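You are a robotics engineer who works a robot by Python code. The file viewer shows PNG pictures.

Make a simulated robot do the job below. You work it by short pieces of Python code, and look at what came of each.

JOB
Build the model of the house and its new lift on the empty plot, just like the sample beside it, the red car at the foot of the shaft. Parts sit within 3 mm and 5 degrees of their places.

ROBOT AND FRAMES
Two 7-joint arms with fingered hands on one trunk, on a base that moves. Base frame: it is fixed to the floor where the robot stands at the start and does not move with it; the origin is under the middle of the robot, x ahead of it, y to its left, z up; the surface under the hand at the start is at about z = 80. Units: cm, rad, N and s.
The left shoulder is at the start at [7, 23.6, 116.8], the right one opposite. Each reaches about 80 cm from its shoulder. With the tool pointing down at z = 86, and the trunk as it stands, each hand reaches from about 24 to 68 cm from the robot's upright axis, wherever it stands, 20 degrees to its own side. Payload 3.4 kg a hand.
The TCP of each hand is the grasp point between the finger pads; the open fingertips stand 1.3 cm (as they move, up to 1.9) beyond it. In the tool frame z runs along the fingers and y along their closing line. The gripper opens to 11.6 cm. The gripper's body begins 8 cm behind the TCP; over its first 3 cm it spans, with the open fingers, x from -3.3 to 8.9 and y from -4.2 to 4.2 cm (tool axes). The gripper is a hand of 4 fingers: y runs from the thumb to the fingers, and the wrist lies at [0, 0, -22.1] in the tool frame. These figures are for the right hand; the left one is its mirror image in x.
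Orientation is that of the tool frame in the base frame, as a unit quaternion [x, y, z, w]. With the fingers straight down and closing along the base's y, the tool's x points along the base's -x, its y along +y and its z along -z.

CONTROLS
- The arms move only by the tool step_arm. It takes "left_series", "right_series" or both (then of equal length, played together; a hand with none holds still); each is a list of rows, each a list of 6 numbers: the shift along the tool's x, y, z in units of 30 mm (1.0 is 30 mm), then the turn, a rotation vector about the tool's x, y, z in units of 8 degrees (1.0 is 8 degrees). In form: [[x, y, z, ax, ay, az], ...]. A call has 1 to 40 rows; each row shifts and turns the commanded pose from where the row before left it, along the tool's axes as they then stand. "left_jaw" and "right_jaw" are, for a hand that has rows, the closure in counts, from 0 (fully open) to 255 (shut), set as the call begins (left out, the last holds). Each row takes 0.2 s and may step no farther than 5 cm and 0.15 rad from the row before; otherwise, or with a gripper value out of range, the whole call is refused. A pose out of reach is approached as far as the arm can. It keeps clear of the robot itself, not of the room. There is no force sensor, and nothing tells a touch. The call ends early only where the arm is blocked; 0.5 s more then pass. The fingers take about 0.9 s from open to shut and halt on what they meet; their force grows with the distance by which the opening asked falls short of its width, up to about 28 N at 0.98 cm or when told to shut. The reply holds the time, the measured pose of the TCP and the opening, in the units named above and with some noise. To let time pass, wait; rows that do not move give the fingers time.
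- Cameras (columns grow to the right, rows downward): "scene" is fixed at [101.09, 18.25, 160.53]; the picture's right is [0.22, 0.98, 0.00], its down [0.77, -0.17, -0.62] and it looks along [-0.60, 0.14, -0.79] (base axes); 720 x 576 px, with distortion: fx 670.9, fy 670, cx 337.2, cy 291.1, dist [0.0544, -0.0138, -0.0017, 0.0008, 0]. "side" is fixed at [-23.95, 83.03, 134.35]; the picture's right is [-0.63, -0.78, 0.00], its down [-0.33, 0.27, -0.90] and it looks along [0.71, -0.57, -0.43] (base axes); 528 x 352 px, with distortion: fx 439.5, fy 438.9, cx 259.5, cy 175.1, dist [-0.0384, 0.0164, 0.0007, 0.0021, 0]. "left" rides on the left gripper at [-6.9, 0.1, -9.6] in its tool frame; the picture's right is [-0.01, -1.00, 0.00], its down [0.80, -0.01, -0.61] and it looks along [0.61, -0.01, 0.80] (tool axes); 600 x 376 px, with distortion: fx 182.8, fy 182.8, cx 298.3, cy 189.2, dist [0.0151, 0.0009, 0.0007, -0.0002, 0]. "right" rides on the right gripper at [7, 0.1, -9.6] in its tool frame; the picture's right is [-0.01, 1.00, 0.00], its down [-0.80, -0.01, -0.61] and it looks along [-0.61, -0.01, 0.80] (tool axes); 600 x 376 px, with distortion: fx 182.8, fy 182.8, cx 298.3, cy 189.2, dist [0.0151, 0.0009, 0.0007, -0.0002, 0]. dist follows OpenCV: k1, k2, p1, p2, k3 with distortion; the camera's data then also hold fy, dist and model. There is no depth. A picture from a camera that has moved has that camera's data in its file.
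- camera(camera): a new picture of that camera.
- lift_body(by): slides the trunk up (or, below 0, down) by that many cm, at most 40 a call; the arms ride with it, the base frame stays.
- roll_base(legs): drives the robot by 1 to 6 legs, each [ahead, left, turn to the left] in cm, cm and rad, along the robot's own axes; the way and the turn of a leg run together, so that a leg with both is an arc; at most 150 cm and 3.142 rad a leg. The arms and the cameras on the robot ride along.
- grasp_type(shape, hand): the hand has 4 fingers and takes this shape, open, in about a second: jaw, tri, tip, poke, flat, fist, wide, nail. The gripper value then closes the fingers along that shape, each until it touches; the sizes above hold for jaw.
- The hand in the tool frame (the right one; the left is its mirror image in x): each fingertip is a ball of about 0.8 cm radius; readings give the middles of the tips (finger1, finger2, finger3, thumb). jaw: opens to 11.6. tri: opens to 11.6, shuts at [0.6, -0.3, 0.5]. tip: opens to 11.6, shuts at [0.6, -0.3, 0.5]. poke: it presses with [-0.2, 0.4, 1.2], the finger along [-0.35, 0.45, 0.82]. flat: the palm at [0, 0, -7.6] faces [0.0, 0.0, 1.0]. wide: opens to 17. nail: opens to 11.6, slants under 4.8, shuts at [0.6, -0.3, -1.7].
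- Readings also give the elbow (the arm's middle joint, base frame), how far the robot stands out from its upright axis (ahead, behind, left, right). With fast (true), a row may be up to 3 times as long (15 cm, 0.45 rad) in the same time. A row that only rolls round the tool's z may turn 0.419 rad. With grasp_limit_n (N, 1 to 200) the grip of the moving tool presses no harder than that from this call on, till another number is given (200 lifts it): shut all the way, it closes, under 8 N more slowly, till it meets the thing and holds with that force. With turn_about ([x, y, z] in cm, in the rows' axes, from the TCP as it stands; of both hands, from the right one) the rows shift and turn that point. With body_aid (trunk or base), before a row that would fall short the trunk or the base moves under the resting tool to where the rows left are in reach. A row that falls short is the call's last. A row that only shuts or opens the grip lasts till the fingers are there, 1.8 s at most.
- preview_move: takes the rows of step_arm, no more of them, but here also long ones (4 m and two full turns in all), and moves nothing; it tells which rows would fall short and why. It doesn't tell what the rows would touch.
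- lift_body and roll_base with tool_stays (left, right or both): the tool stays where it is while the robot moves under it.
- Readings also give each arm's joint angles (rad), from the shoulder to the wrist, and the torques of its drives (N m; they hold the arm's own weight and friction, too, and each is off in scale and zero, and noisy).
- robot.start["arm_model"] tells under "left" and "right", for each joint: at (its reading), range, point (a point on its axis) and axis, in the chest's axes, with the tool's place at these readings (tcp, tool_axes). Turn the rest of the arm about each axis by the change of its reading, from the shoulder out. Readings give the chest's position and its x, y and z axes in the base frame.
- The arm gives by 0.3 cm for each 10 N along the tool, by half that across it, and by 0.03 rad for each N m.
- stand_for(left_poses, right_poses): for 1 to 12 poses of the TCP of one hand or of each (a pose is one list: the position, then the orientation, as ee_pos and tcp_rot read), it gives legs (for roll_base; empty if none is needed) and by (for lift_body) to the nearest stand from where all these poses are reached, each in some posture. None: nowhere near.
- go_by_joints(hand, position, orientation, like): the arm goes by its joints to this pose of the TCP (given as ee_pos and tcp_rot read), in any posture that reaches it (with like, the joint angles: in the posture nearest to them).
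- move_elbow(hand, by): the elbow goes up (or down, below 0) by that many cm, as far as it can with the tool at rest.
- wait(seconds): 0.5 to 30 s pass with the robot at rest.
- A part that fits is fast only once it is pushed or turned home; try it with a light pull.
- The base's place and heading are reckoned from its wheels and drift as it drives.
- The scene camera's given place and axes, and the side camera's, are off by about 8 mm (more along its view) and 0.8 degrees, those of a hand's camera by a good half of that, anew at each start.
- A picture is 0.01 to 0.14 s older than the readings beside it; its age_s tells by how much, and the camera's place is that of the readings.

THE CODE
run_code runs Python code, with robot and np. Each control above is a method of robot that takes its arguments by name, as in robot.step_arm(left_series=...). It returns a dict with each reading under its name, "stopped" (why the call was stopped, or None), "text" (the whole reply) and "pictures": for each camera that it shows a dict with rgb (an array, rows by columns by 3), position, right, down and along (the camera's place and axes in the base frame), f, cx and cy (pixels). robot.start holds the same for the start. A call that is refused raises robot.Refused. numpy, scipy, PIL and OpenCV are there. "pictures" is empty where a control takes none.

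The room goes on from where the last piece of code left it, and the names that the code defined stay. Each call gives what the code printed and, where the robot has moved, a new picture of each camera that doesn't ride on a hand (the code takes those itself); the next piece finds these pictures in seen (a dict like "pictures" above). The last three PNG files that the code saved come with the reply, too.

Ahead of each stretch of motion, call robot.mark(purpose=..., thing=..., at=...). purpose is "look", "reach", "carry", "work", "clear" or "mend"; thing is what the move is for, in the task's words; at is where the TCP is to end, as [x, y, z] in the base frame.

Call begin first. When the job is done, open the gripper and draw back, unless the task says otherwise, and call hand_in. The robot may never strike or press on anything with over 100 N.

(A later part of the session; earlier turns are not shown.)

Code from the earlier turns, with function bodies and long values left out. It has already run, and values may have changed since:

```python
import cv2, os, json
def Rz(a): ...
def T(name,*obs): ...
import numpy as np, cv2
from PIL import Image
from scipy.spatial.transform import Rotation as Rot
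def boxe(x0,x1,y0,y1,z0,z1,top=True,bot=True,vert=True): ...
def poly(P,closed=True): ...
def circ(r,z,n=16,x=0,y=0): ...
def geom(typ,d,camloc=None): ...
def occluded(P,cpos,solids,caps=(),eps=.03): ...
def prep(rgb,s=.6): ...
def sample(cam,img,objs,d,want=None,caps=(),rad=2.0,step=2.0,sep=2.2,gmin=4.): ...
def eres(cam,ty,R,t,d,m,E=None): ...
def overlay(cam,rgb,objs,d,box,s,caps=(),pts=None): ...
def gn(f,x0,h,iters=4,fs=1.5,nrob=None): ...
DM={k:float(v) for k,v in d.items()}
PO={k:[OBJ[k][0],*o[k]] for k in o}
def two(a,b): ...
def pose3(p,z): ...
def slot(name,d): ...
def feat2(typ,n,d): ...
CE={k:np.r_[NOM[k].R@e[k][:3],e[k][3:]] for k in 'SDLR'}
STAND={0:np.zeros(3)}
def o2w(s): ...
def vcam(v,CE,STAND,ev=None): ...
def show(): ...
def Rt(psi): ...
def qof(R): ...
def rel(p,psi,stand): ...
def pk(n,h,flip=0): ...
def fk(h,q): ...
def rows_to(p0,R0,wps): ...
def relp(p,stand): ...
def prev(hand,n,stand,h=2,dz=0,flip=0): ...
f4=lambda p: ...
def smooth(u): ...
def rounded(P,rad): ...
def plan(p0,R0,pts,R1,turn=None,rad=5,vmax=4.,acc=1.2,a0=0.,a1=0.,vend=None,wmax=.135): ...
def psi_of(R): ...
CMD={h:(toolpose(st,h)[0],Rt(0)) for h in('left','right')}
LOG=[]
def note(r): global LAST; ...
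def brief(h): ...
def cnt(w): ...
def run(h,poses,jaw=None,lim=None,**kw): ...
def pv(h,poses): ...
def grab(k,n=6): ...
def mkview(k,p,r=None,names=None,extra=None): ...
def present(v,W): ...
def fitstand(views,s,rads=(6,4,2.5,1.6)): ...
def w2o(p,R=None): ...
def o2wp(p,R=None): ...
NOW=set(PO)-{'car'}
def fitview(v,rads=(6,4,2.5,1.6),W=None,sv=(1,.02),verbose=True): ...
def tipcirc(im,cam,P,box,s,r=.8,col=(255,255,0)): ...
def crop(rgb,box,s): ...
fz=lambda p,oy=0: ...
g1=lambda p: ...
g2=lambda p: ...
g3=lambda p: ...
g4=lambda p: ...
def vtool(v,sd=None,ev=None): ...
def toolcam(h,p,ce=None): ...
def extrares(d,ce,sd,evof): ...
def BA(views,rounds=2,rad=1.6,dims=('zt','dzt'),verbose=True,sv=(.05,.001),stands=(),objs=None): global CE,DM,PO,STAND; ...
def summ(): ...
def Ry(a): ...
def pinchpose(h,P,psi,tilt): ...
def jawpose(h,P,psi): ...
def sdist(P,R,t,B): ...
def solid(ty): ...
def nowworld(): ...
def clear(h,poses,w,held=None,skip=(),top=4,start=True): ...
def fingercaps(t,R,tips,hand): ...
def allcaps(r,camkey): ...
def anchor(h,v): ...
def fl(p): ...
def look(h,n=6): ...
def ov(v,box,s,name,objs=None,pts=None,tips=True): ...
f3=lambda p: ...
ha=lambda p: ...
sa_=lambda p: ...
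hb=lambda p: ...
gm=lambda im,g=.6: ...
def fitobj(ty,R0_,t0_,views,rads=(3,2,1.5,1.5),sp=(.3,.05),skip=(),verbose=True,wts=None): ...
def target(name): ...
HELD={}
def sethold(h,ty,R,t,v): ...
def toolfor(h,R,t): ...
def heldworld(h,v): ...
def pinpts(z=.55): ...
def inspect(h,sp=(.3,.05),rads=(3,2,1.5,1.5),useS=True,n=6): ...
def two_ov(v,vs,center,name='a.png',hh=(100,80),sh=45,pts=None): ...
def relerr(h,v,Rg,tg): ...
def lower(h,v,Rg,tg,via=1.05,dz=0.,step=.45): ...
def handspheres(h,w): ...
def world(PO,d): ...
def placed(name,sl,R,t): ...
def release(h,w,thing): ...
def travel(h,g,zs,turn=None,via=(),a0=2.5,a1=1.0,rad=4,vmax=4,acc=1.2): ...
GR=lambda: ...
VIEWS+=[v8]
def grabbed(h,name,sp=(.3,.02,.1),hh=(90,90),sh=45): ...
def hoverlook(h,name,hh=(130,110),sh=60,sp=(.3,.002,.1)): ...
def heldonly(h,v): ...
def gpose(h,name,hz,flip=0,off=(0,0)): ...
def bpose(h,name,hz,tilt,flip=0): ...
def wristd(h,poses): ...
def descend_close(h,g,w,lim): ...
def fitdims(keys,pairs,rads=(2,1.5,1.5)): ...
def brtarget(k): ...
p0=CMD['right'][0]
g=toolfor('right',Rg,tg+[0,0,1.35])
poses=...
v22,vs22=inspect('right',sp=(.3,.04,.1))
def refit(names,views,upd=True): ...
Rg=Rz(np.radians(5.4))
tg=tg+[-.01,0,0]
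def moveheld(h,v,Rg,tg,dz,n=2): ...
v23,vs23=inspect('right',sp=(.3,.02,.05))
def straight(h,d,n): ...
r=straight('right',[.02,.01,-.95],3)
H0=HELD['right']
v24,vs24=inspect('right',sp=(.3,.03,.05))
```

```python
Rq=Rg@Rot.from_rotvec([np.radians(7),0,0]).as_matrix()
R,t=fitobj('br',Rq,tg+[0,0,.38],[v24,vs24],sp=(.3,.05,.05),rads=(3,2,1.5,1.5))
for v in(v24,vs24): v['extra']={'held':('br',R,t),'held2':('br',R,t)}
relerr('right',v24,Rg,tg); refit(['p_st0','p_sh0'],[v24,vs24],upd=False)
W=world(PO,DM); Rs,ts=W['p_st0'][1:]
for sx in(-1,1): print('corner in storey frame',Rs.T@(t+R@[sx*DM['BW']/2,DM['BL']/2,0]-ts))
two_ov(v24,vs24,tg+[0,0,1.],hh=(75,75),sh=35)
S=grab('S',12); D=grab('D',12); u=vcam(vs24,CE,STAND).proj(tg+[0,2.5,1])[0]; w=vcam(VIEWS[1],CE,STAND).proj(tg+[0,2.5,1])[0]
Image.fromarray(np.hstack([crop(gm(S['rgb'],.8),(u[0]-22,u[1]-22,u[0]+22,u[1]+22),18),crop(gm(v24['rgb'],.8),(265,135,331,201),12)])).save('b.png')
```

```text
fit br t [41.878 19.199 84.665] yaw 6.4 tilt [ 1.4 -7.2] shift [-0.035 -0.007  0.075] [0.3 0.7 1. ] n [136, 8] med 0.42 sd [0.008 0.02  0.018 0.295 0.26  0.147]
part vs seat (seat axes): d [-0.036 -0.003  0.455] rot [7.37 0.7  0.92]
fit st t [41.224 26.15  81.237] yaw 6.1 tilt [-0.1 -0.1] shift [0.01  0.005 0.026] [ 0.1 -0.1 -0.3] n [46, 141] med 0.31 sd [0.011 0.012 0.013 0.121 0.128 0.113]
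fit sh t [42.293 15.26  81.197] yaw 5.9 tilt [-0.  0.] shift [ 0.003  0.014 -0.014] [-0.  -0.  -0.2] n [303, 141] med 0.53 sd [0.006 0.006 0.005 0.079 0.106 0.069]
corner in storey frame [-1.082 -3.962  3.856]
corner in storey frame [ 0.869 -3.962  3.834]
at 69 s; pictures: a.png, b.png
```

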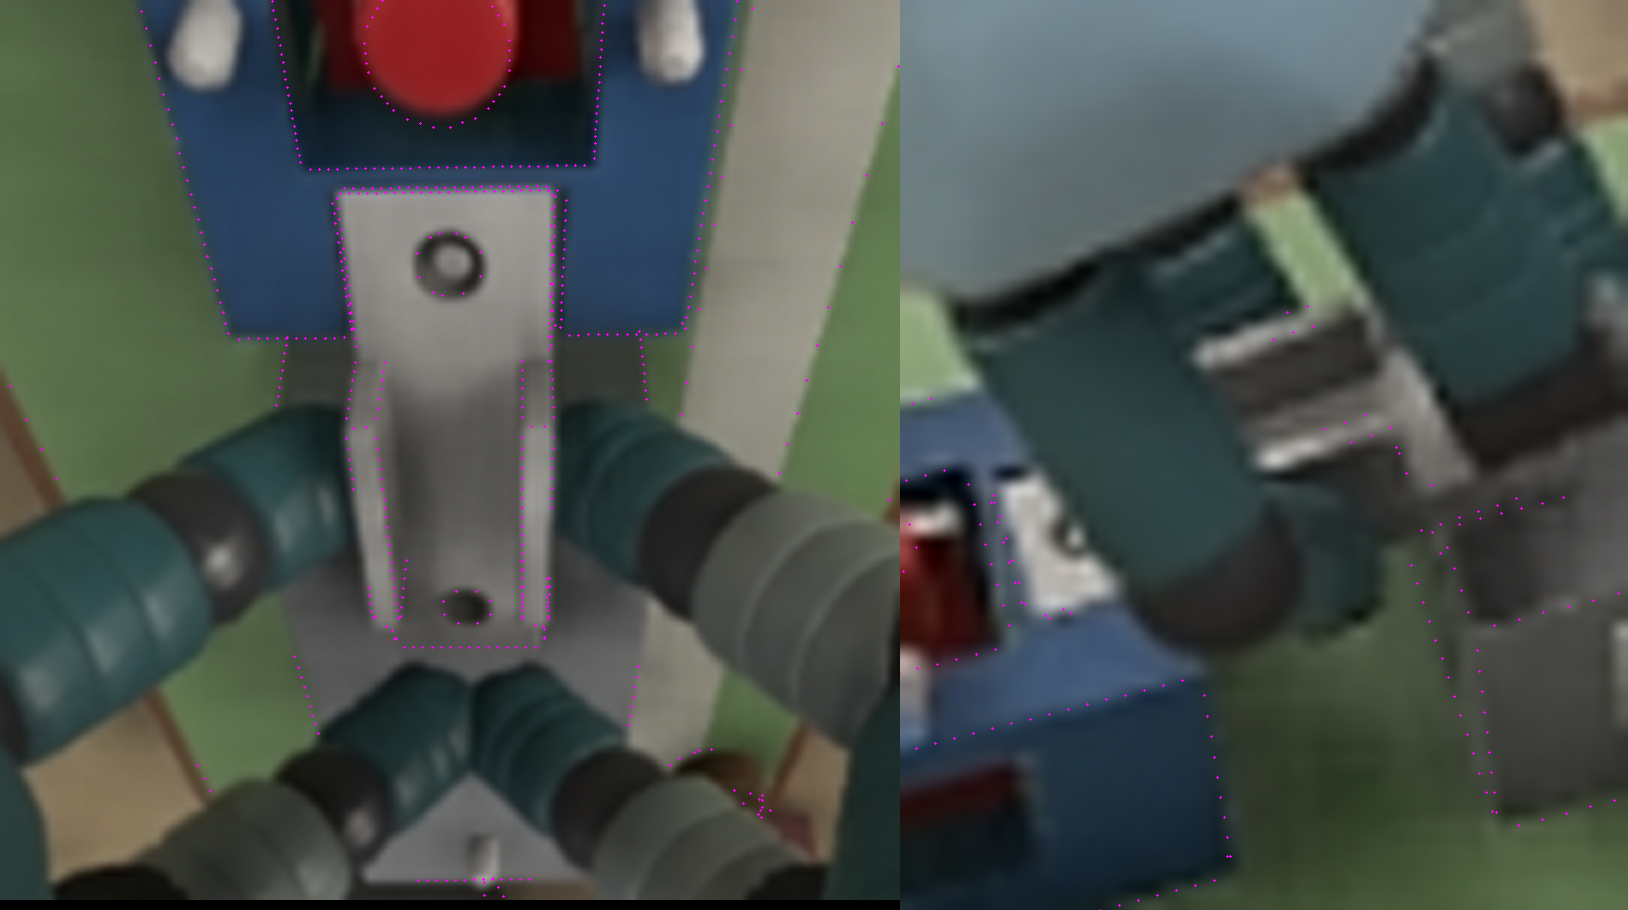

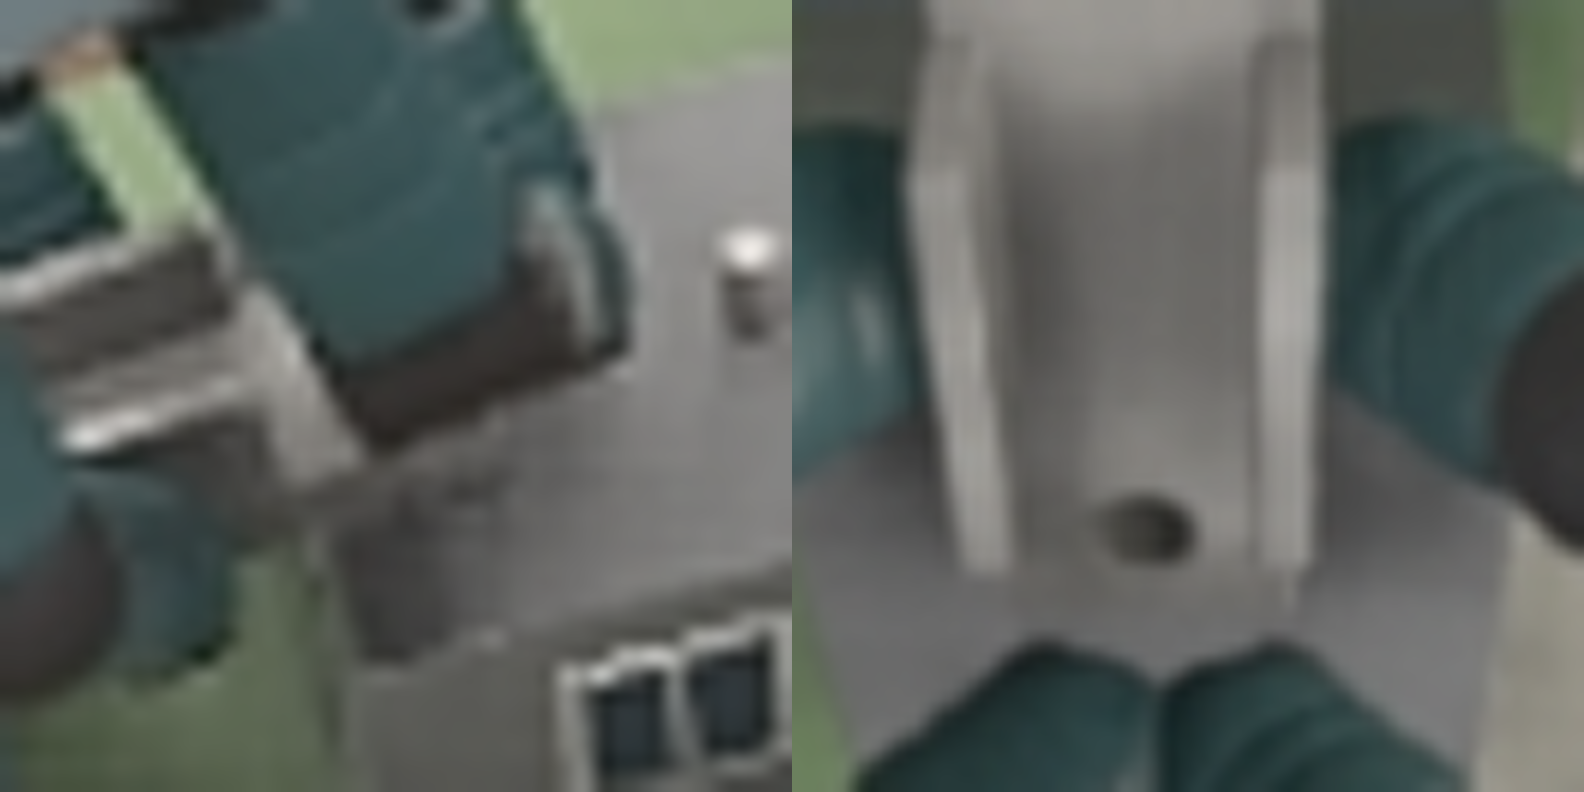

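```python
robot.mark(purpose='mend',thing='white bridge',at=fl(CMD['right'][0]))
p,R=CMD['right']; P=p+R@[1.85,0,.7]; dR=Rz(np.radians(-.9)); sh=Rg@[.07,-.12,0]
def about(P,dR,p,R,d): return P+dR@(p-P)+d,dR@R
poses=[(p+[0,0,.33],R),about(P,dR,p,R,sh+[0,0,.33]),about(P,dR,p,R,sh+[0,0,.3]),about(P,dR,p,R,sh*.8+[0,0,.15]),about(P,dR,p,R,sh*.7+[0,0,0.])]
r=run('right',poses); print(r['right_joint torques'])
v25=look('right'); v25['extra']={'held':('br',Rg,tg)}; fitview(v25,rads=(3,2,1.6,1.6),sv=(.15,.003)); vs25=mkview('S',grab('S',4),names=set(NOW))
for a in(0,7):
    R,t=fitobj('br',Rg@Rot.from_rotvec([np.radians(a),0,0]).as_matrix(),tg+[0,0,a*.055],[v25,vs25],sp=(.3,.05,.05),rads=(3,2,1.5,1.5))
    if a==0:
        for v in(v25,vs25): v['extra']={'held':('br',R,t)}
relerr('right',v25,Rg,tg); two_ov(v25,vs25,tg+[0,0,1.],hh=(75,75),sh=35)
```

```text
right t 70.5 stop None pos [41.7  20.43 86.91] psi 94.1 err [-0.059  0.196  0.47 ] [ 0.22 -0.78  0.03] w 1.19 
   q [1.26, 0.682, -1.524, 1.991, -1.751, 1.22, 1.213] elbow [31.23, -15.36, 109.83] chest [2.52, 23.56, 116.81]
[7.89, 0.34, 3.21, 0.29, -0.54, -0.29, 0.0]
view R e [ 0.035 -0.035 -0.031] [0.01 0.11 0.08] med 0.64 n 1102
fit br t [41.875 19.083 84.547] yaw 6.4 tilt [ 1.6 -2.2] shift [-0.038 -0.123  0.336] [2.3 1.6 1. ] n [166, 8] med 0.58 sd [0.007 0.019 0.019 0.24  0.228 0.129]
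fit br t [41.879 19.197 84.678] yaw 6.3 tilt [ 1.6 -6.8] shift [-0.034 -0.009  0.082] [-0.1  0.8  0.9] n [176, 9] med 0.41 sd [0.006 0.017 0.016 0.237 0.215 0.118]
part vs seat (seat axes): d [-0.05  -0.119  0.336] rot [2.4  1.39 0.96]
at 71 s; pictures: scene, side, a.png
```

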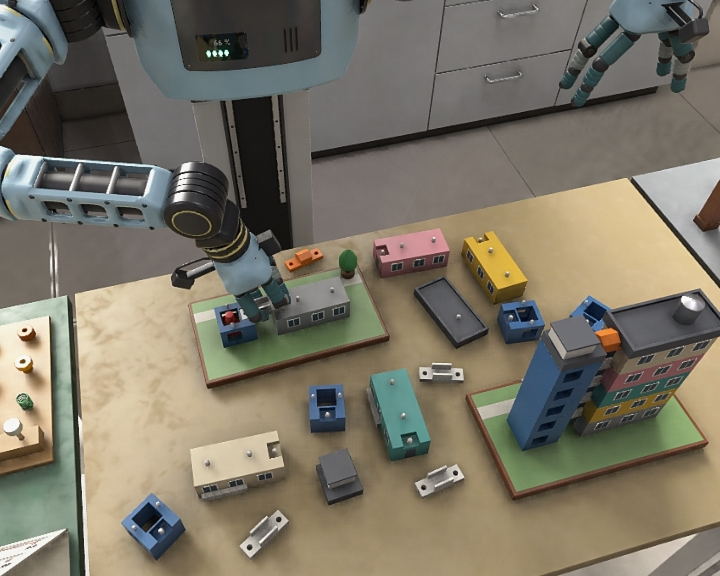

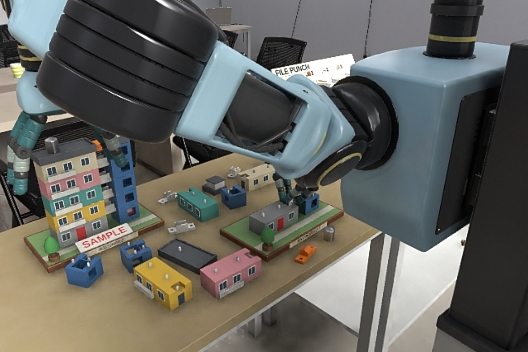

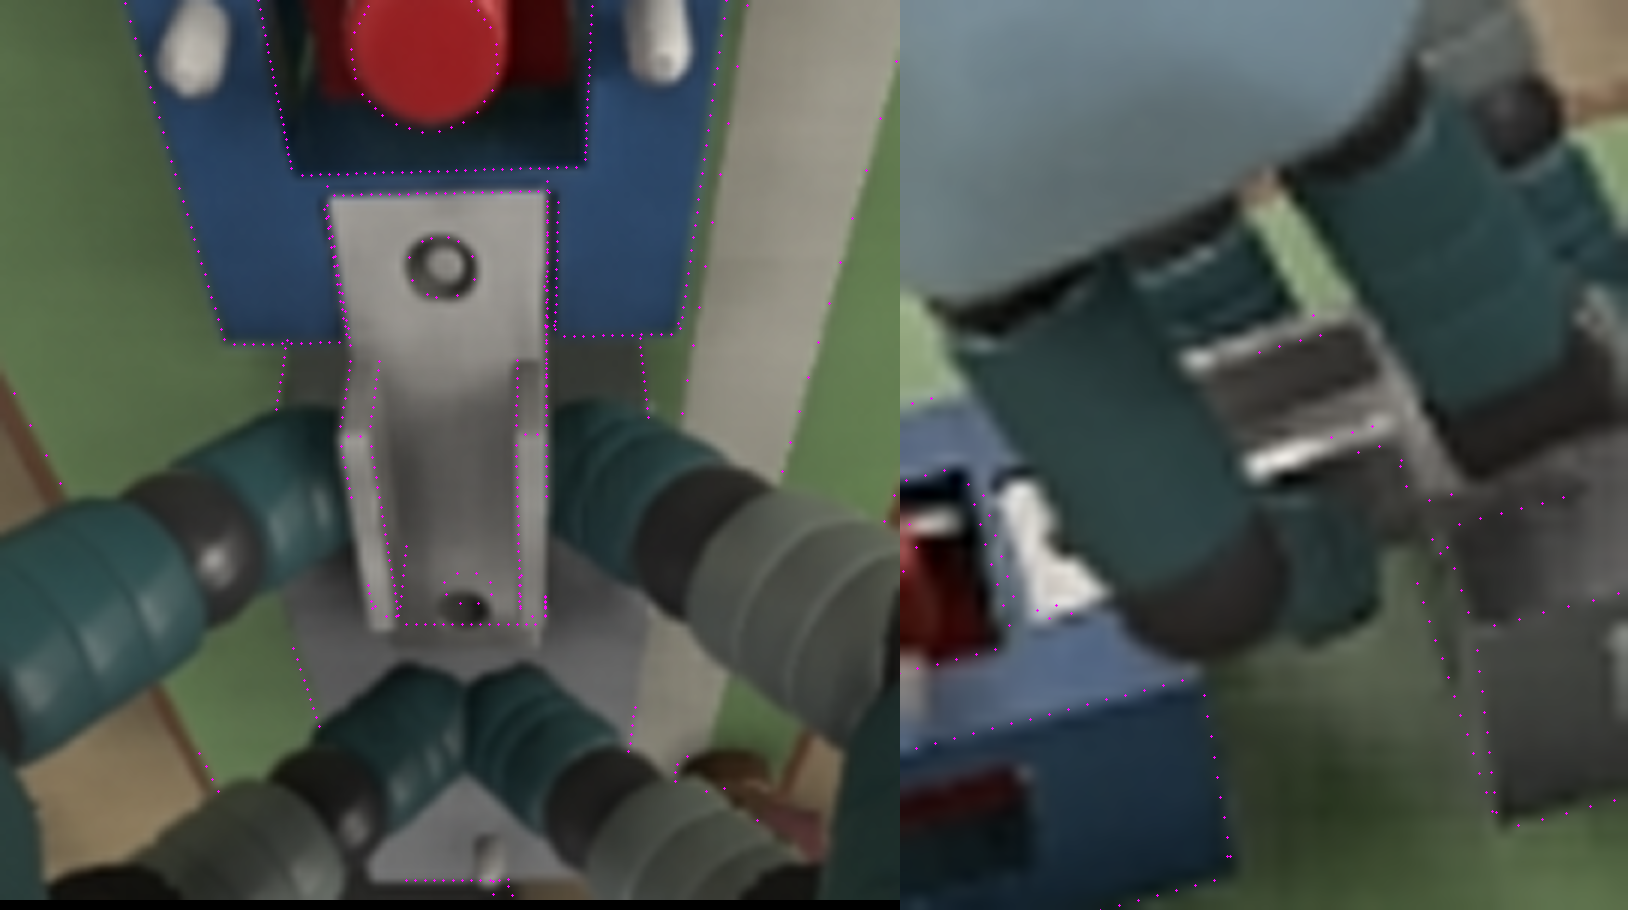

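```python
p,R=CMD['right']; sh=Rg@[.03,-.14,0]
r=run('right',[(p+[0,0,.4],R),(p+[0,0,.68]+sh*.3,R),(p+[0,0,.68]+sh,R)]); print(r['right_joint torques'])
def brcheck(h,a0,z0,k=0):
    v=look(h); R0_=Rg@Rot.from_rotvec([np.radians(a0),0,0]).as_matrix(); ty=HELD[h][0]; v['extra']={'held':(ty,R0_,tg+[0,0,z0])}; fitview(v,rads=(3,2,1.6,1.6),sv=(.15,.003)); vs=mkview('S',grab('S',4),names=set(NOW))
    R,t=fitobj(ty,R0_,tg+[0,0,z0],[v,vs],sp=(.3,.05,.05),rads=(4,3,2,1.5,1.5))
    for q in(v,vs): q['extra']={'held':(ty,R,t),'held2':(ty,R,t)}
    sethold(h,ty,R,t,v); relerr(h,v,Rg,tg); refit([f'p_st{k}',f'p_sh{k}'],[v,vs]); W=world(PO,DM)
    for nm,s in((f'p_st{k}',1),(f'p_sh{k}',-1)):
        Rs,ts=W[nm][1:]; print(nm,'end of deck',Rs.T@(t+R@[0,s*DM['BL']/2,0]-ts),'hole',Rs.T@(t+R@[0,s*2.3,0]-ts))
    two_ov(v,vs,tg+[0,0,1.],hh=(75,75),sh=35); return v,vs
v26,vs26=brcheck('right',7,.6)
```

```text
right t 71.4 stop None pos [41.65 20.25 87.17] psi 93.8 err [-0.152  0.152  0.05 ] [ 0.31 -0.65 -0.2 ] w 1.18 
   q [1.264, 0.688, -1.517, 1.998, -1.744, 1.227, 1.213] elbow [31.16, -15.69, 110.01] chest [2.66, 23.46, 116.75]
[10.57, 0.98, 5.53, 1.61, -0.07, -0.46, 0.04]
view R e [-0.099 -0.08  -0.075] [-0.04  0.07 -0.15] med 0.76 n 1074
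fit br t [41.938 19.124 84.9  ] yaw 5.7 tilt [ 0.3 -4.1] shift [ 0.025 -0.082  0.089] [-2.8 -0.4  0.2] n [184, 4] med 0.43 sd [0.008 0.019 0.018 0.215 0.247 0.148]
part vs seat (seat axes): d [ 0.017 -0.084  0.689] rot [ 4.15 -0.14  0.26]
fit st t [41.221 26.156 81.223] yaw 6.2 tilt [-0.1 -0.1] shift [0.006 0.01  0.013] [ 0.1 -0.1 -0.2] n [49, 142] med 0.35 sd [0.011 0.011 0.014 0.122 0.127 0.118]
fit sh t [42.306 15.263 81.181] yaw 5.2 tilt [-0.  -0.2] shift [ 0.016  0.016 -0.03 ] [ 0.2 -0.  -0.9] n [317, 119] med 0.47 sd [0.007 0.006 0.005 0.085 0.11  0.061]
p_st0 end of deck [-0.017 -4.036  3.909] hole [-0.024 -4.774  3.855]
p_sh0 end of deck [0.008 0.847 3.469] hole [0.001 1.585 3.523]
at 71 s; pictures: scene, side, a.png
```

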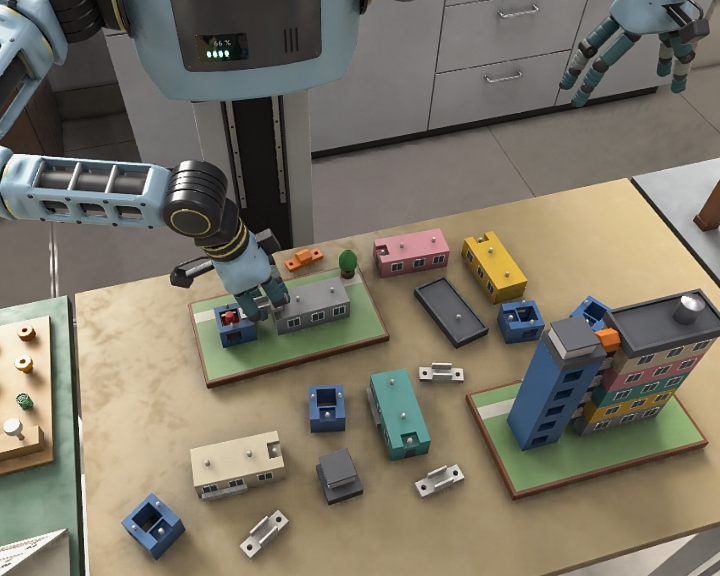

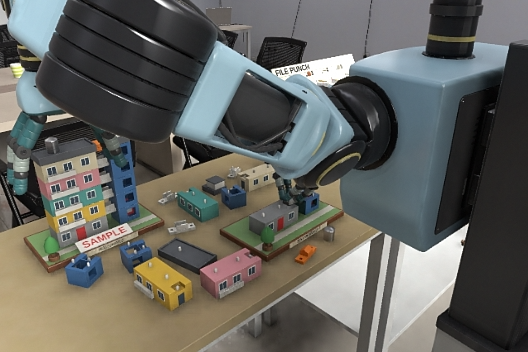

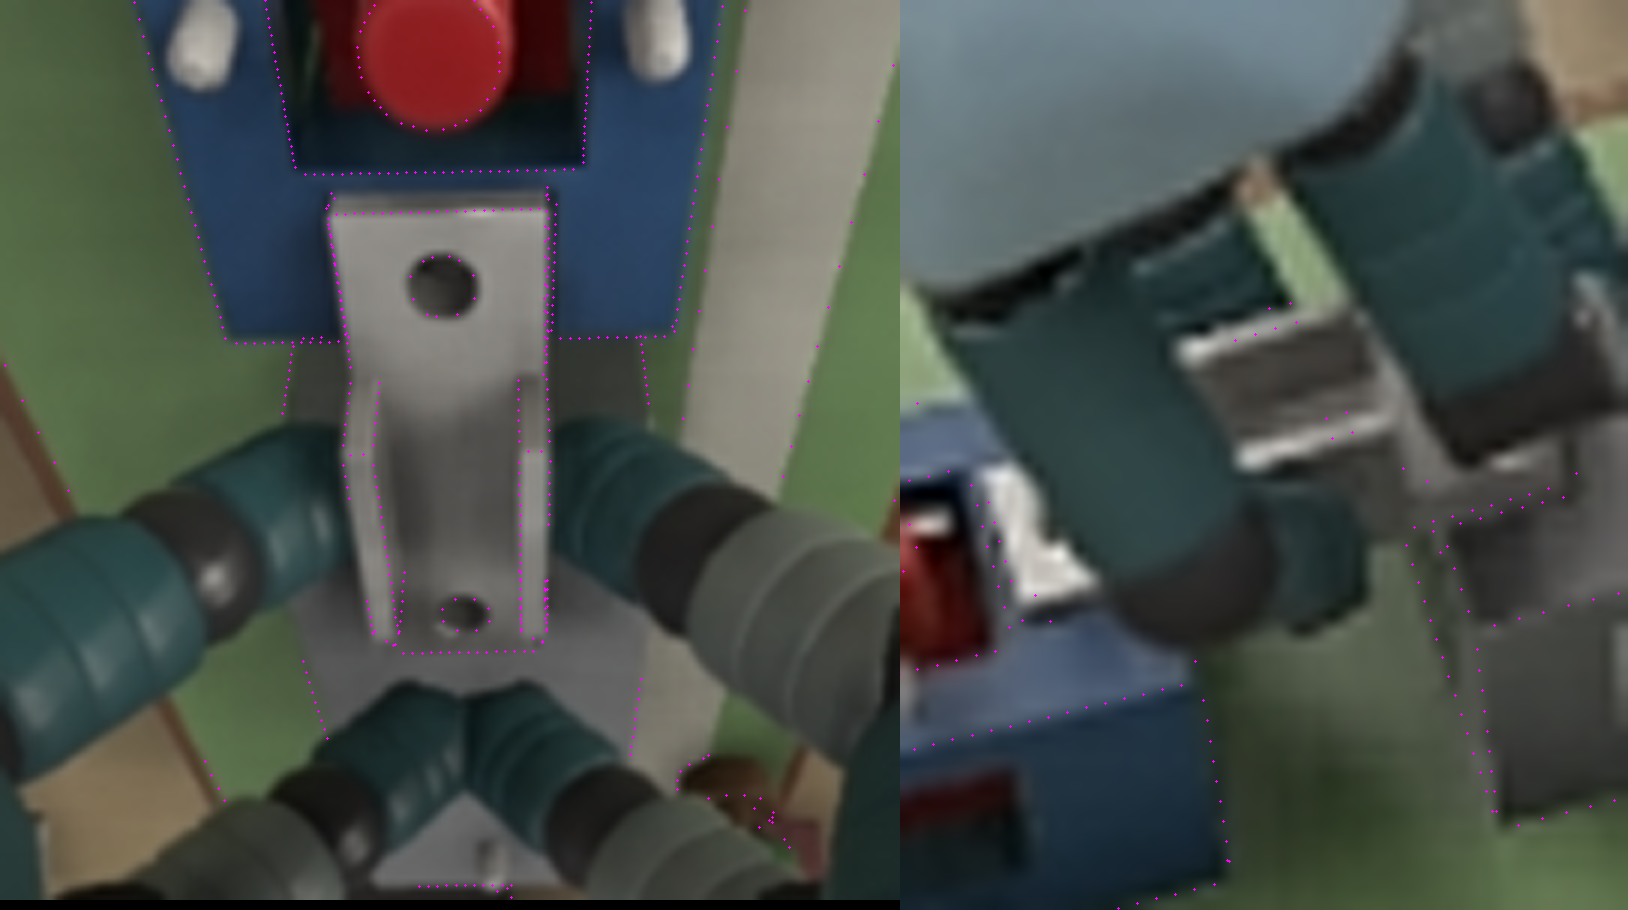

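```python
robot.mark(purpose='carry',thing='white bridge',at=fl(CMD['right'][0]-[0,0,.75]))
r=straight('right',[0,0,-.8],3); print(r['right_joint torques'])
v27,vs27=brcheck('right',0,.05)
```

```text
right t 72.4 stop None pos [41.65 20.4  86.46] psi 93.8 err [-0.152  0.302  0.14 ] [ 0.31 -0.65 -0.2 ] w 1.18 
   q [1.251, 0.686, -1.525, 1.99, -1.756, 1.215, 1.208] elbow [31.1, -15.41, 109.65] chest [2.49, 23.55, 116.76]
[9.29, 1.81, 3.97, 0.82, -0.44, 0.22, 0.02]
view R e [-0.104 -0.072 -0.052] [-0.08  0.11 -0.08] med 0.77 n 1120
fit br t [41.932 19.107 84.304] yaw 5.5 tilt [0.6 0.8] shift [ 0.018 -0.099  0.043] [-0.8  0.6  0.1] n [152, 3] med 0.55 sd [0.01  0.024 0.021 0.305 0.316 0.143]
part vs seat (seat axes): d [ 0.009 -0.1    0.093] rot [-0.78  0.68  0.1 ]
fit st t [41.212 26.141 81.223] yaw 6.7 tilt [-0.  -0.1] shift [-0.009 -0.015  0.013] [ 0.1 -0.   0.5] n [51, 135] med 0.28 sd [0.011 0.012 0.013 0.118 0.125 0.114]
fit sh t [42.308 15.261 81.191] yaw 5.6 tilt [-0.  0.] shift [ 0.002 -0.002 -0.02 ] [-0.  -0.   0.5] n [323, 144] med 0.5 sd [0.006 0.005 0.005 0.073 0.098 0.062]
p_st0 end of deck [-0.041 -4.031  3.052] hole [-0.056 -4.771  3.062]
p_sh0 end of deck [-0.003  0.824  3.135] hole [-0.002  1.564  3.125]
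at 72 s; pictures: scene, side, a.png
```

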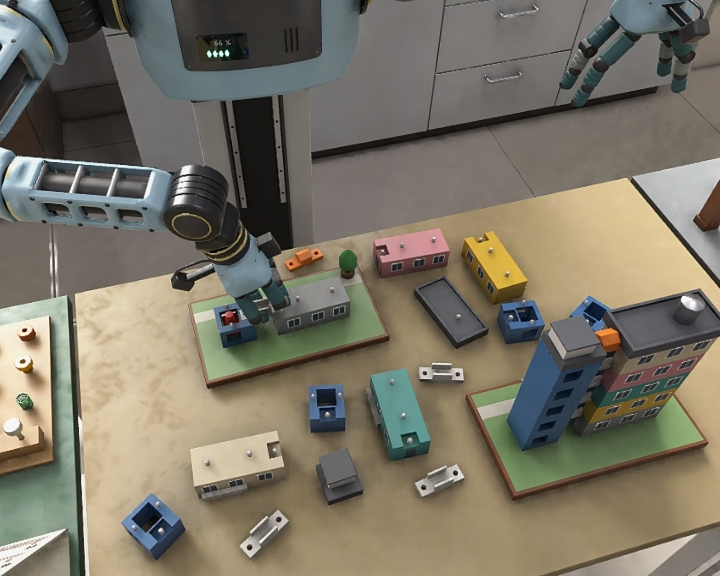

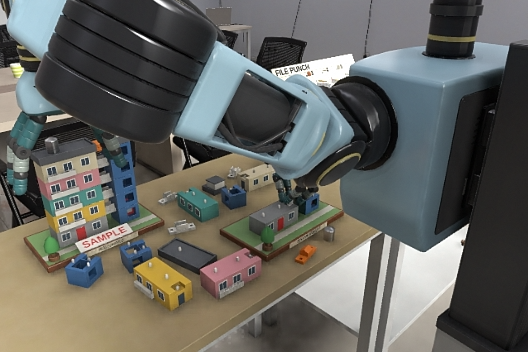

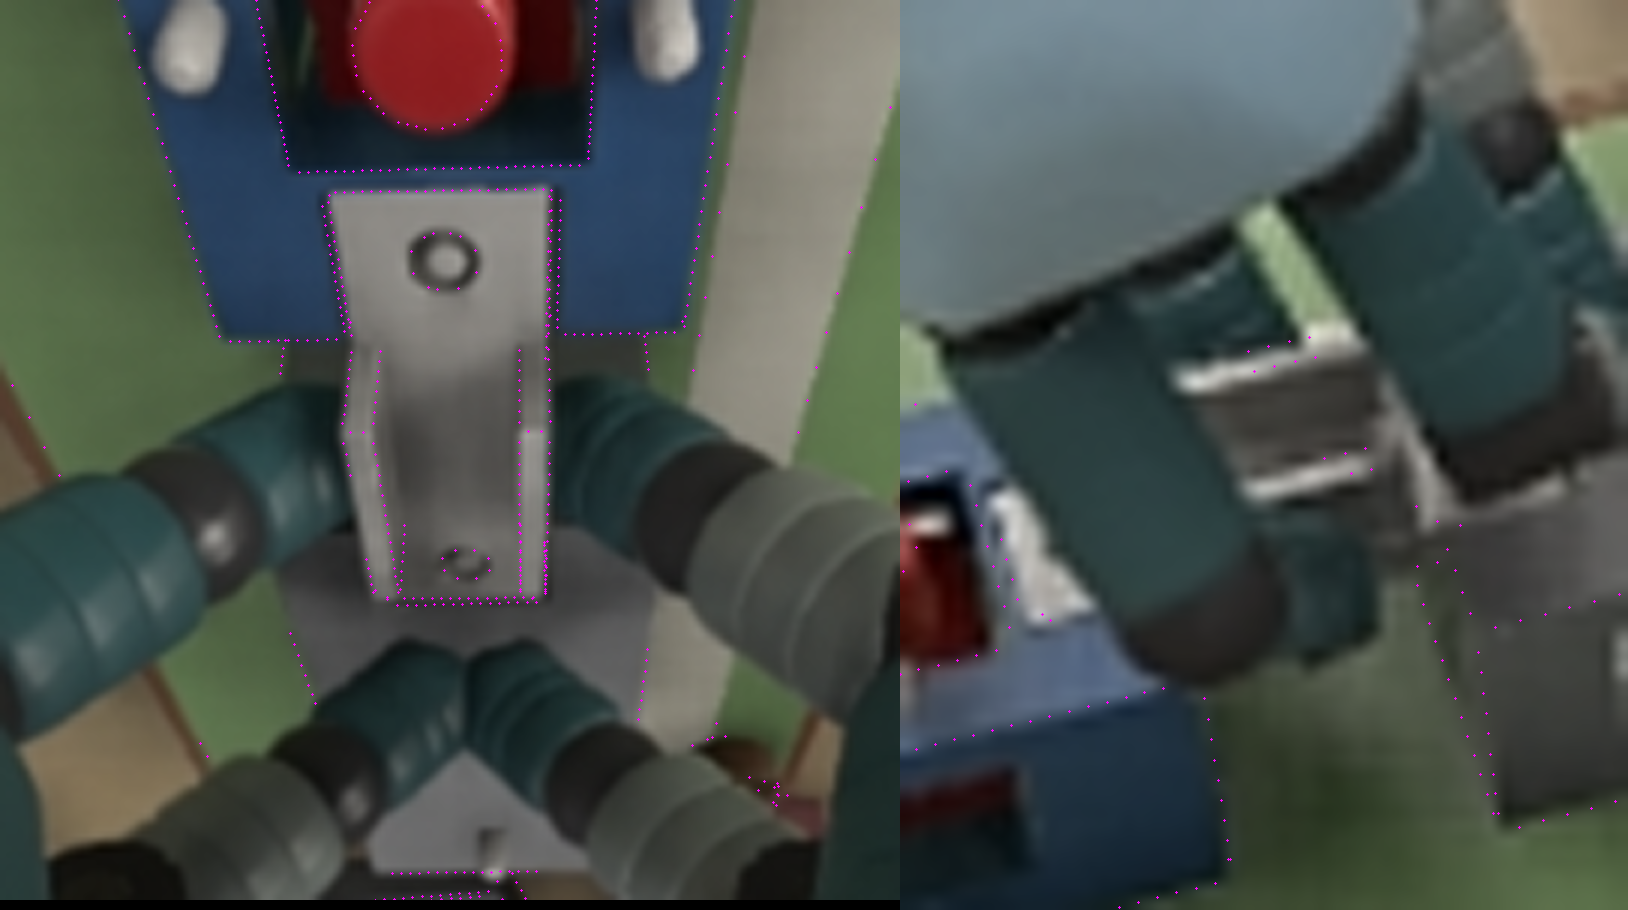

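```python
PO['p_br0']=['br',tg[0],tg[1],np.radians(5.5),'br0']; NOW.add('p_br0'); anchor('right',v27)
def run2(P,jaws=None,lim=None):
    n=max(len(p) for p in P.values()); a={}
    for h,p in P.items():
        a[h+'_series']=rows_to(*CMD[h],list(p)+[p[-1]]*(n-len(p)))
        if jaws and h in jaws: a[h+'_jaw']=int(jaws[h])
    r=note(robot.step_arm(**a))
    for h,p in P.items(): CMD[h]=(p[-1][0].copy(),p[-1][1].copy()); brief(h)
    if r['stopped']: print('STOPPED',r['text'])
    return r
def pv2(P):
    n=max(len(p) for p in P.values()); r=robot.preview_move(**{h+'_series':rows_to(*CMD[h],list(p)+[p[-1]]*(n-len(p))) for h,p in P.items()}); print('preview',n,'rows:',r['text'].split('\n')[0]); return 'every row' in r['text']
p0=CMD['right'][0]; Rb2=Rt(np.degrees(PO['b2'][3])+90)@Ry(-17)
pr=plan(*CMD['right'],[p0+[0,0,6],[57,4,97]],Rb2,a0=3,rad=4)
clear('right',pr,3.2)
CMD['left']=(np.mean([l['left_ee_pos'] for l in LOG[-6:]],0),Rt(-.25))
g=gpose('left','yellow',2.9); hv=(g[0]+[0,0,4.5],g[1])
pl=plan(*CMD['left'],[hv[0]+[0,0,7],hv[0]],hv[1],rad=7,a1=1); clear('left',pl,7); clear('left',[g],7,start=False)
if pv2({'right':pr,'left':pl}):
    release('right',3.2,'white bridge')
    robot.mark(purpose='reach',thing='yellow storey',at=fl(g[0])); r=run2({'right':pr,'left':pl},jaws={'left':cnt(7)}); print(r['left_fingertips'])
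    v28,vs28,R,t=hoverlook('left','yellow'); ov(v28,(150,100,450,260),5,'b.png')
    refit(['p_st0','p_sh0'],[vs28],upd=False); Wd=world(PO,DM); fitobj(*Wd['p_br0'],[vs28],skip={'p_br0'},sp=(.1,.02,.05))
    u=vcam(vs28,CE,STAND).proj(tg)[0]; ov(vs28,(u[0]-60,u[1]-50,u[0]+110,u[1]+50),8,'c.png')
```

```text
clear [('p_br0', (0.52, 0)), ('p_sh0', (0.56, 0)), ('p_st0', (0.65, 0)), ('p_car', (3.01, 0))] of 12
clear [('yellow', (3.24, 9)), ('pink', (3.42, 9)), ('roof', (5.54, 9)), ('table', (6.4, 9))] of 10
clear [('yellow', (1.0, 0)), ('pink', (1.58, 0)), ('table', (1.9, 0)), ('roof', (2.37, 0))] of 1
preview 12 rows: every row is in reach
right t 73.7 stop None pos [41.82 20.24 86.37] psi 93.8 err [ 0.09   0.022 -0.056] [ 0.08 -0.19  0.01] w 3.1 
   q [1.251, 0.688, -1.527, 1.99, -1.758, 1.215, 1.208] elbow [31.1, -15.41, 109.65] chest [2.75, 23.73, 116.64]
right t 77.3 stop None pos [57.08  4.03 97.05] psi 123.7 err [0.08 0.03 0.05] [ 0.16 -0.26  0.22] w 3.07 
   q [1.484, 0.641, -1.372, 1.196, -1.393, 1.684, -0.019] elbow [32.98, -14.45, 115.4] chest [2.66, 23.52, 116.79]
left t 77.3 stop None pos [38.26 55.16 87.74] psi 7.8 err [-0.001 -0.32   0.013] [-0.22 -0.13 -0.42] w 6.81 
   q [-0.503, 1.925, 0.152, 2.25, -1.553, 1.082, -0.637] elbow [16.8, 72.48, 124.11] chest [2.66, 23.52, 116.79]
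[[-1.93, 4.3, 0.42], [1.88, 4.26, 0.49], [1.85, -4.31, 0.45], [-1.9, -4.31, 0.47]]
view L e [-0.077  0.035 -0.062] [ 0.1  -0.01 -0.04] med 0.69 n 698
fit st t [38.356 55.879 79.633] yaw -81.7 tilt [ 0.  -0.1] shift [ 0.007 -0.003  0.023] [ 0.1  0.  -0.1] n [214, 146] med 0.28 sd [0.005 0.007 0.009 0.1   0.063 0.052]
fit st t [41.228 26.13  81.24 ] yaw 6.7 tilt [-0.1 -0.1] shift [ 0.016 -0.011  0.029] [ 0.1 -0.1  0. ] n [171] med 0.25 sd [0.05  0.015 0.065 0.153 0.132 0.157]
fit sh t [42.334 15.199 81.171] yaw 5.9 tilt [-0.1 -0.1] shift [ 0.026 -0.062 -0.04 ] [ 0.1 -0.1  0.2] n [126] med 0.28 sd [0.059 0.012 0.076 0.152 0.152 0.221]
fit br t [41.946 19.164 84.191] yaw 5.7 tilt [-0.1  0.2] shift [ 0.033 -0.042 -0.02 ] [-0.2 -0.1  0.2] n [49] med 0.45 sd [0.062 0.023 0.08  0.788 0.99  0.638]
at 77 s; pictures: scene, side, a.png, b.png, c.png
```

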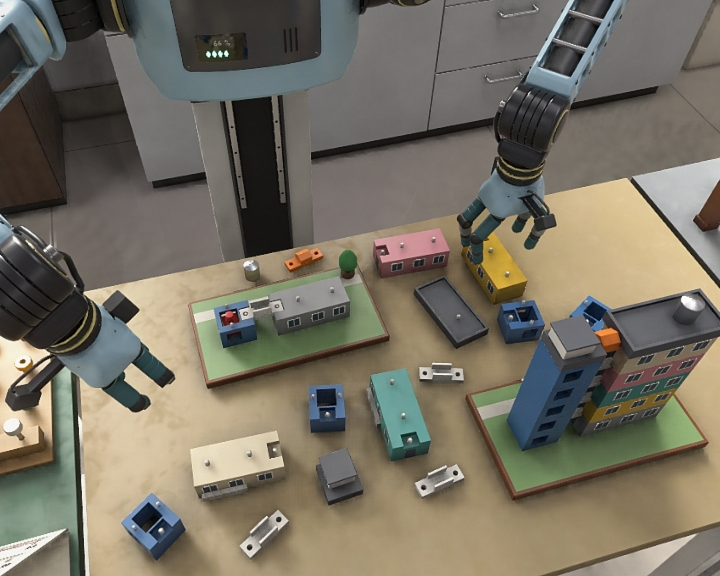

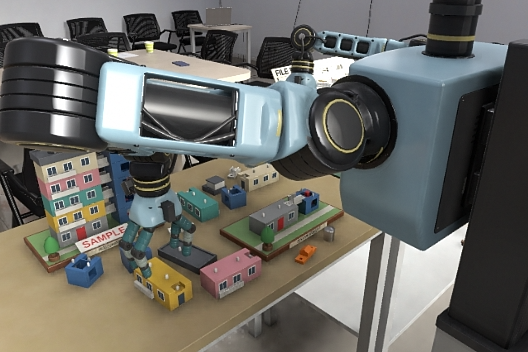

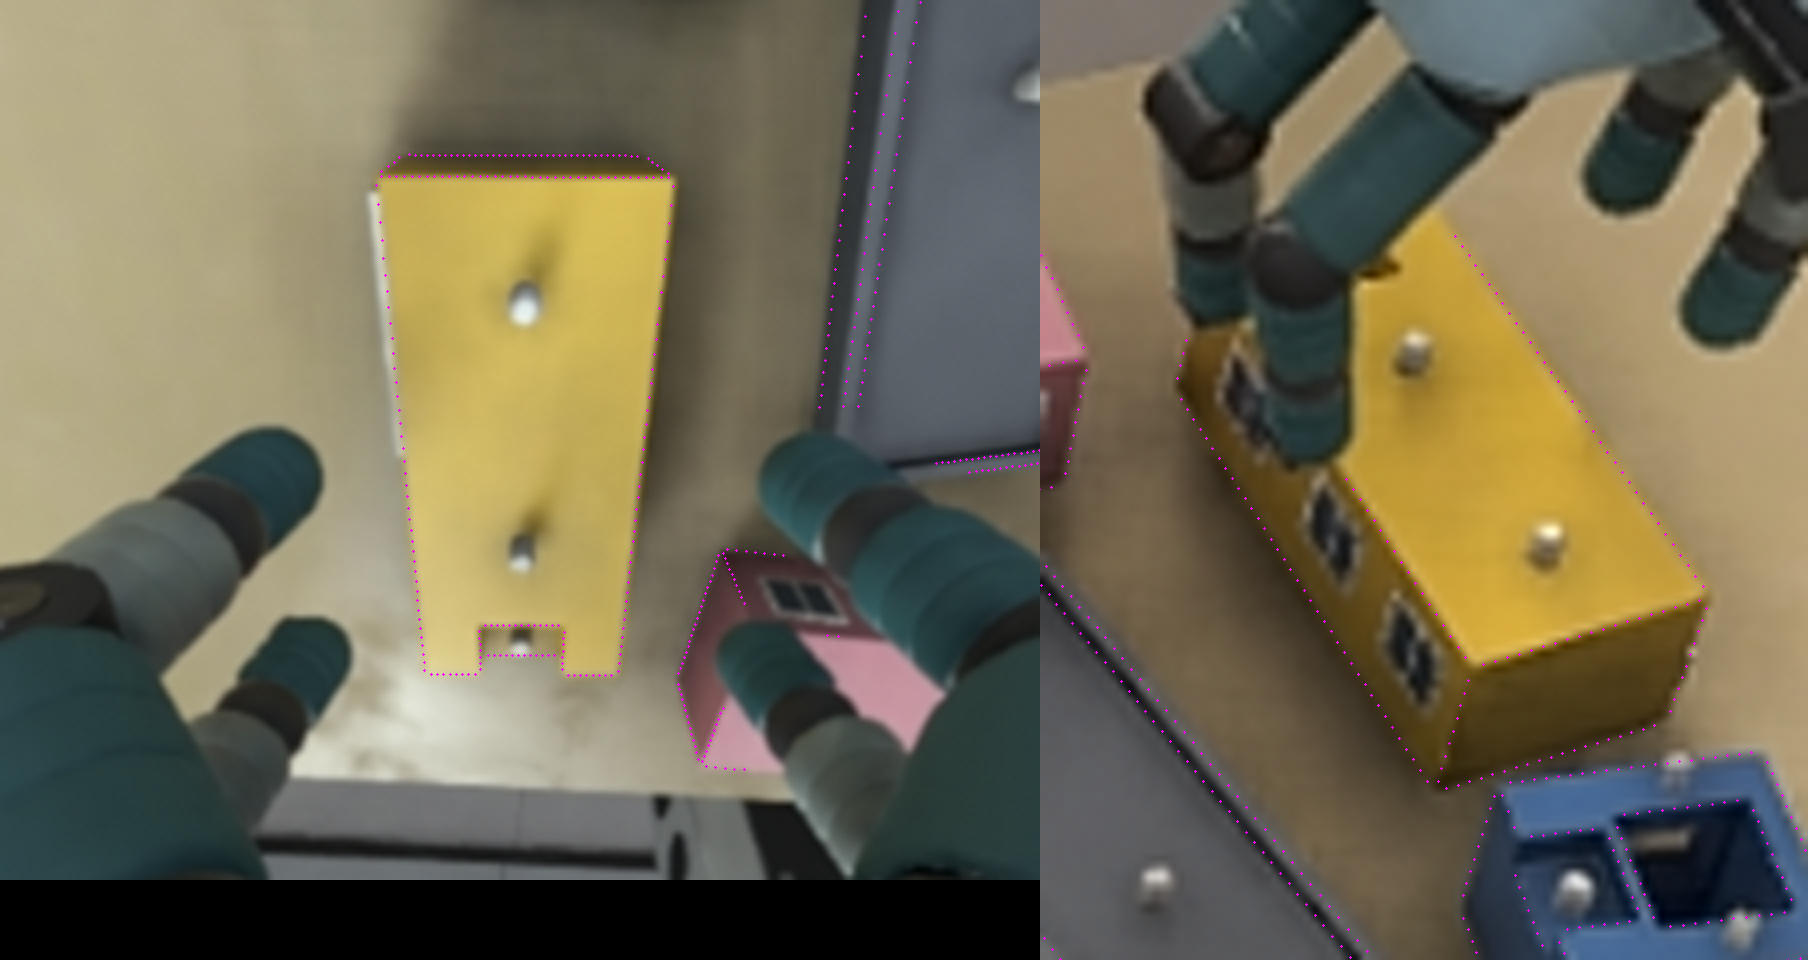

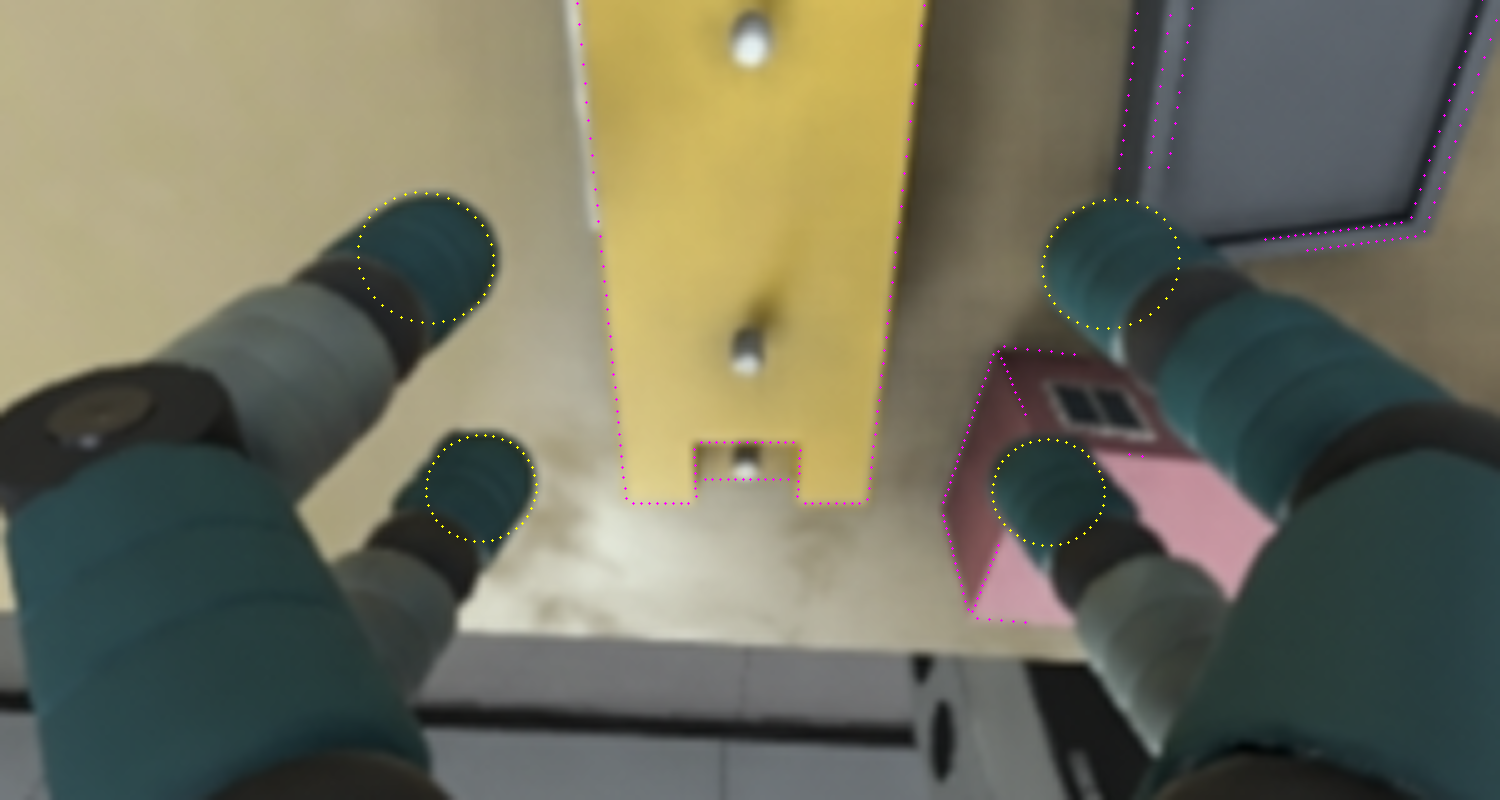

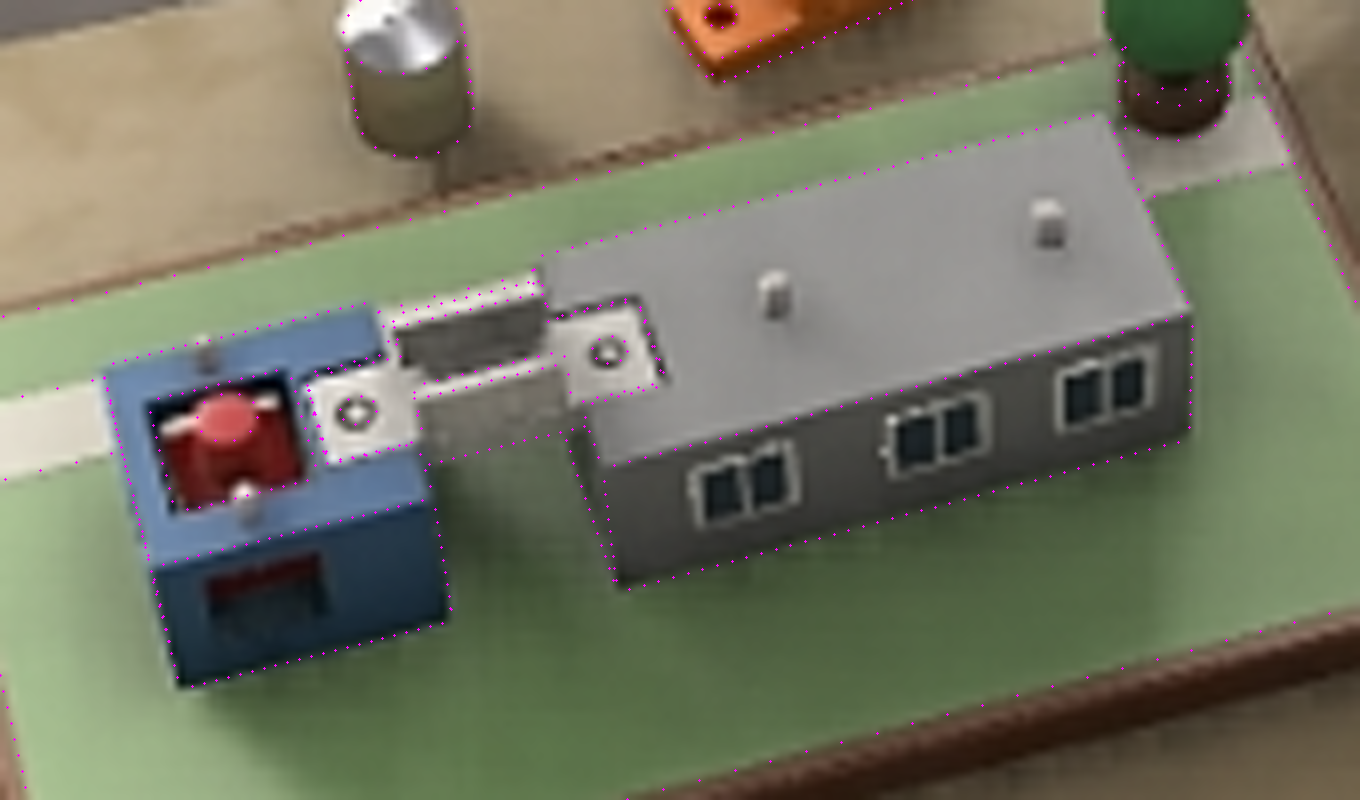

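```python
PO['p_sh0'][1:4]=[42.31,15.22,np.radians(5.8)]; PO['p_st0'][1:4]=[41.21,26.14,np.radians(6.6)]; PO['p_br0'][1:4]=[41.93,19.17,np.radians(5.7)]
def stacktarget(name,below,bias=(0,0)):
    ty,Rn,tn=target(name); b=PO[below]; yn=np.arctan2(Rn[1,0],Rn[0,0]); dd=Rn.T@(tn-[b[1],b[2],tn[2]])+[bias[0],bias[1],0]
    print('below is off by',-(dd-[bias[0],bias[1],0])[:2],'yaw %.2f'%np.degrees(b[3]-yn))
    return Rz(b[3]+np.clip(yn-b[3],-.005,.005)),np.array([b[1],b[2],tn[2]])+Rn@np.clip(dd,-.03,.03)
r=descend_close('left',gpose('left','yellow',2.9),None,16)
v29,vs29=grabbed('left','yellow',hh=(130,130),sh=60); os.replace('a.png','b.png')
assert 4.2<r['left_width']<5.2
Rg,tg=stacktarget('st1','p_st0',(0,.02)); g=toolfor('left',Rg,tg+[0,0,1.8])
poses=travel('left',g,g[0][2]+2.4,a0=3,a1=2.5,rad=[4,2],vmax=3.6,acc=1.1); clear('left',poses,5,held=HELD['left'],top=7)
if pv('left',poses):
    robot.mark(purpose='carry',thing='yellow storey',at=fl(g[0]-[0,0,1.8])); r=run('left',poses)
    v30,vs30=inspect('left'); relerr('left',v30,Rg,tg); two_ov(v30,vs30,tg+[0,0,4],hh=(150,150),sh=60)
```

```text
left t 78.7 stop None pos [38.08 55.62 83.3 ] psi 8.4 err [-0.181  0.14   0.073] [-0.36  0.2   0.16] w 6.81 
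   q [-0.724, 1.984, 0.202, 2.187, -1.632, 0.934, -0.59] elbow [19.39, 71.92, 123.69] chest [2.68, 23.52, 116.79]
left t 80.4 stop None pos [38.08 55.62 83.26] psi 8.4 err [-0.181  0.14   0.033] [-0.36  0.2   0.16] w 4.58 
   q [-0.724, 1.984, 0.201, 2.187, -1.634, 0.932, -0.588] elbow [19.39, 71.92, 123.69] chest [2.69, 23.53, 116.78]
[[-1.9, 3.0, 0.37], [1.89, 3.01, 0.42], [1.89, -3.02, 0.36], [-1.92, -2.97, 0.43]]
view L e [-0.274  0.137  0.151] [-0.06 -0.89  0.14] med 1.31 n 417
fit st t [38.325 55.993 79.638] yaw -81.3 tilt [-0.9  0.2] shift [-0.024  0.111  0.028] [-0.2 -0.9  0.3] n [219, 116] med 0.57 sd [0.005 0.011 0.007 0.189 0.064 0.047]
below is off by [ 0.065 -0.045] yaw 0.68
clear [('table/part', (0.3, 0)), ('p_br0/part', (0.71, 19)), ('p_st0/part', (0.99, 19)), ('pink', (2.15, 0)), ('table', (2.17, 0)), ('p_tree/part', (2.43, 12)), ('sd/part', (2.71, 2))] of 20
preview 20 rows: left hand would fall short: row 16, 17, 18, 19 (row 16: joint 1, 2 at its end (1 is at the shoulder); short by 1.2 cm and 0.052 rad; another posture of the arm reaches the last pose; with body_aid the robot looks for a place from which the rows are in reach)
at 80 s; pictures: scene, side, b.png
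```

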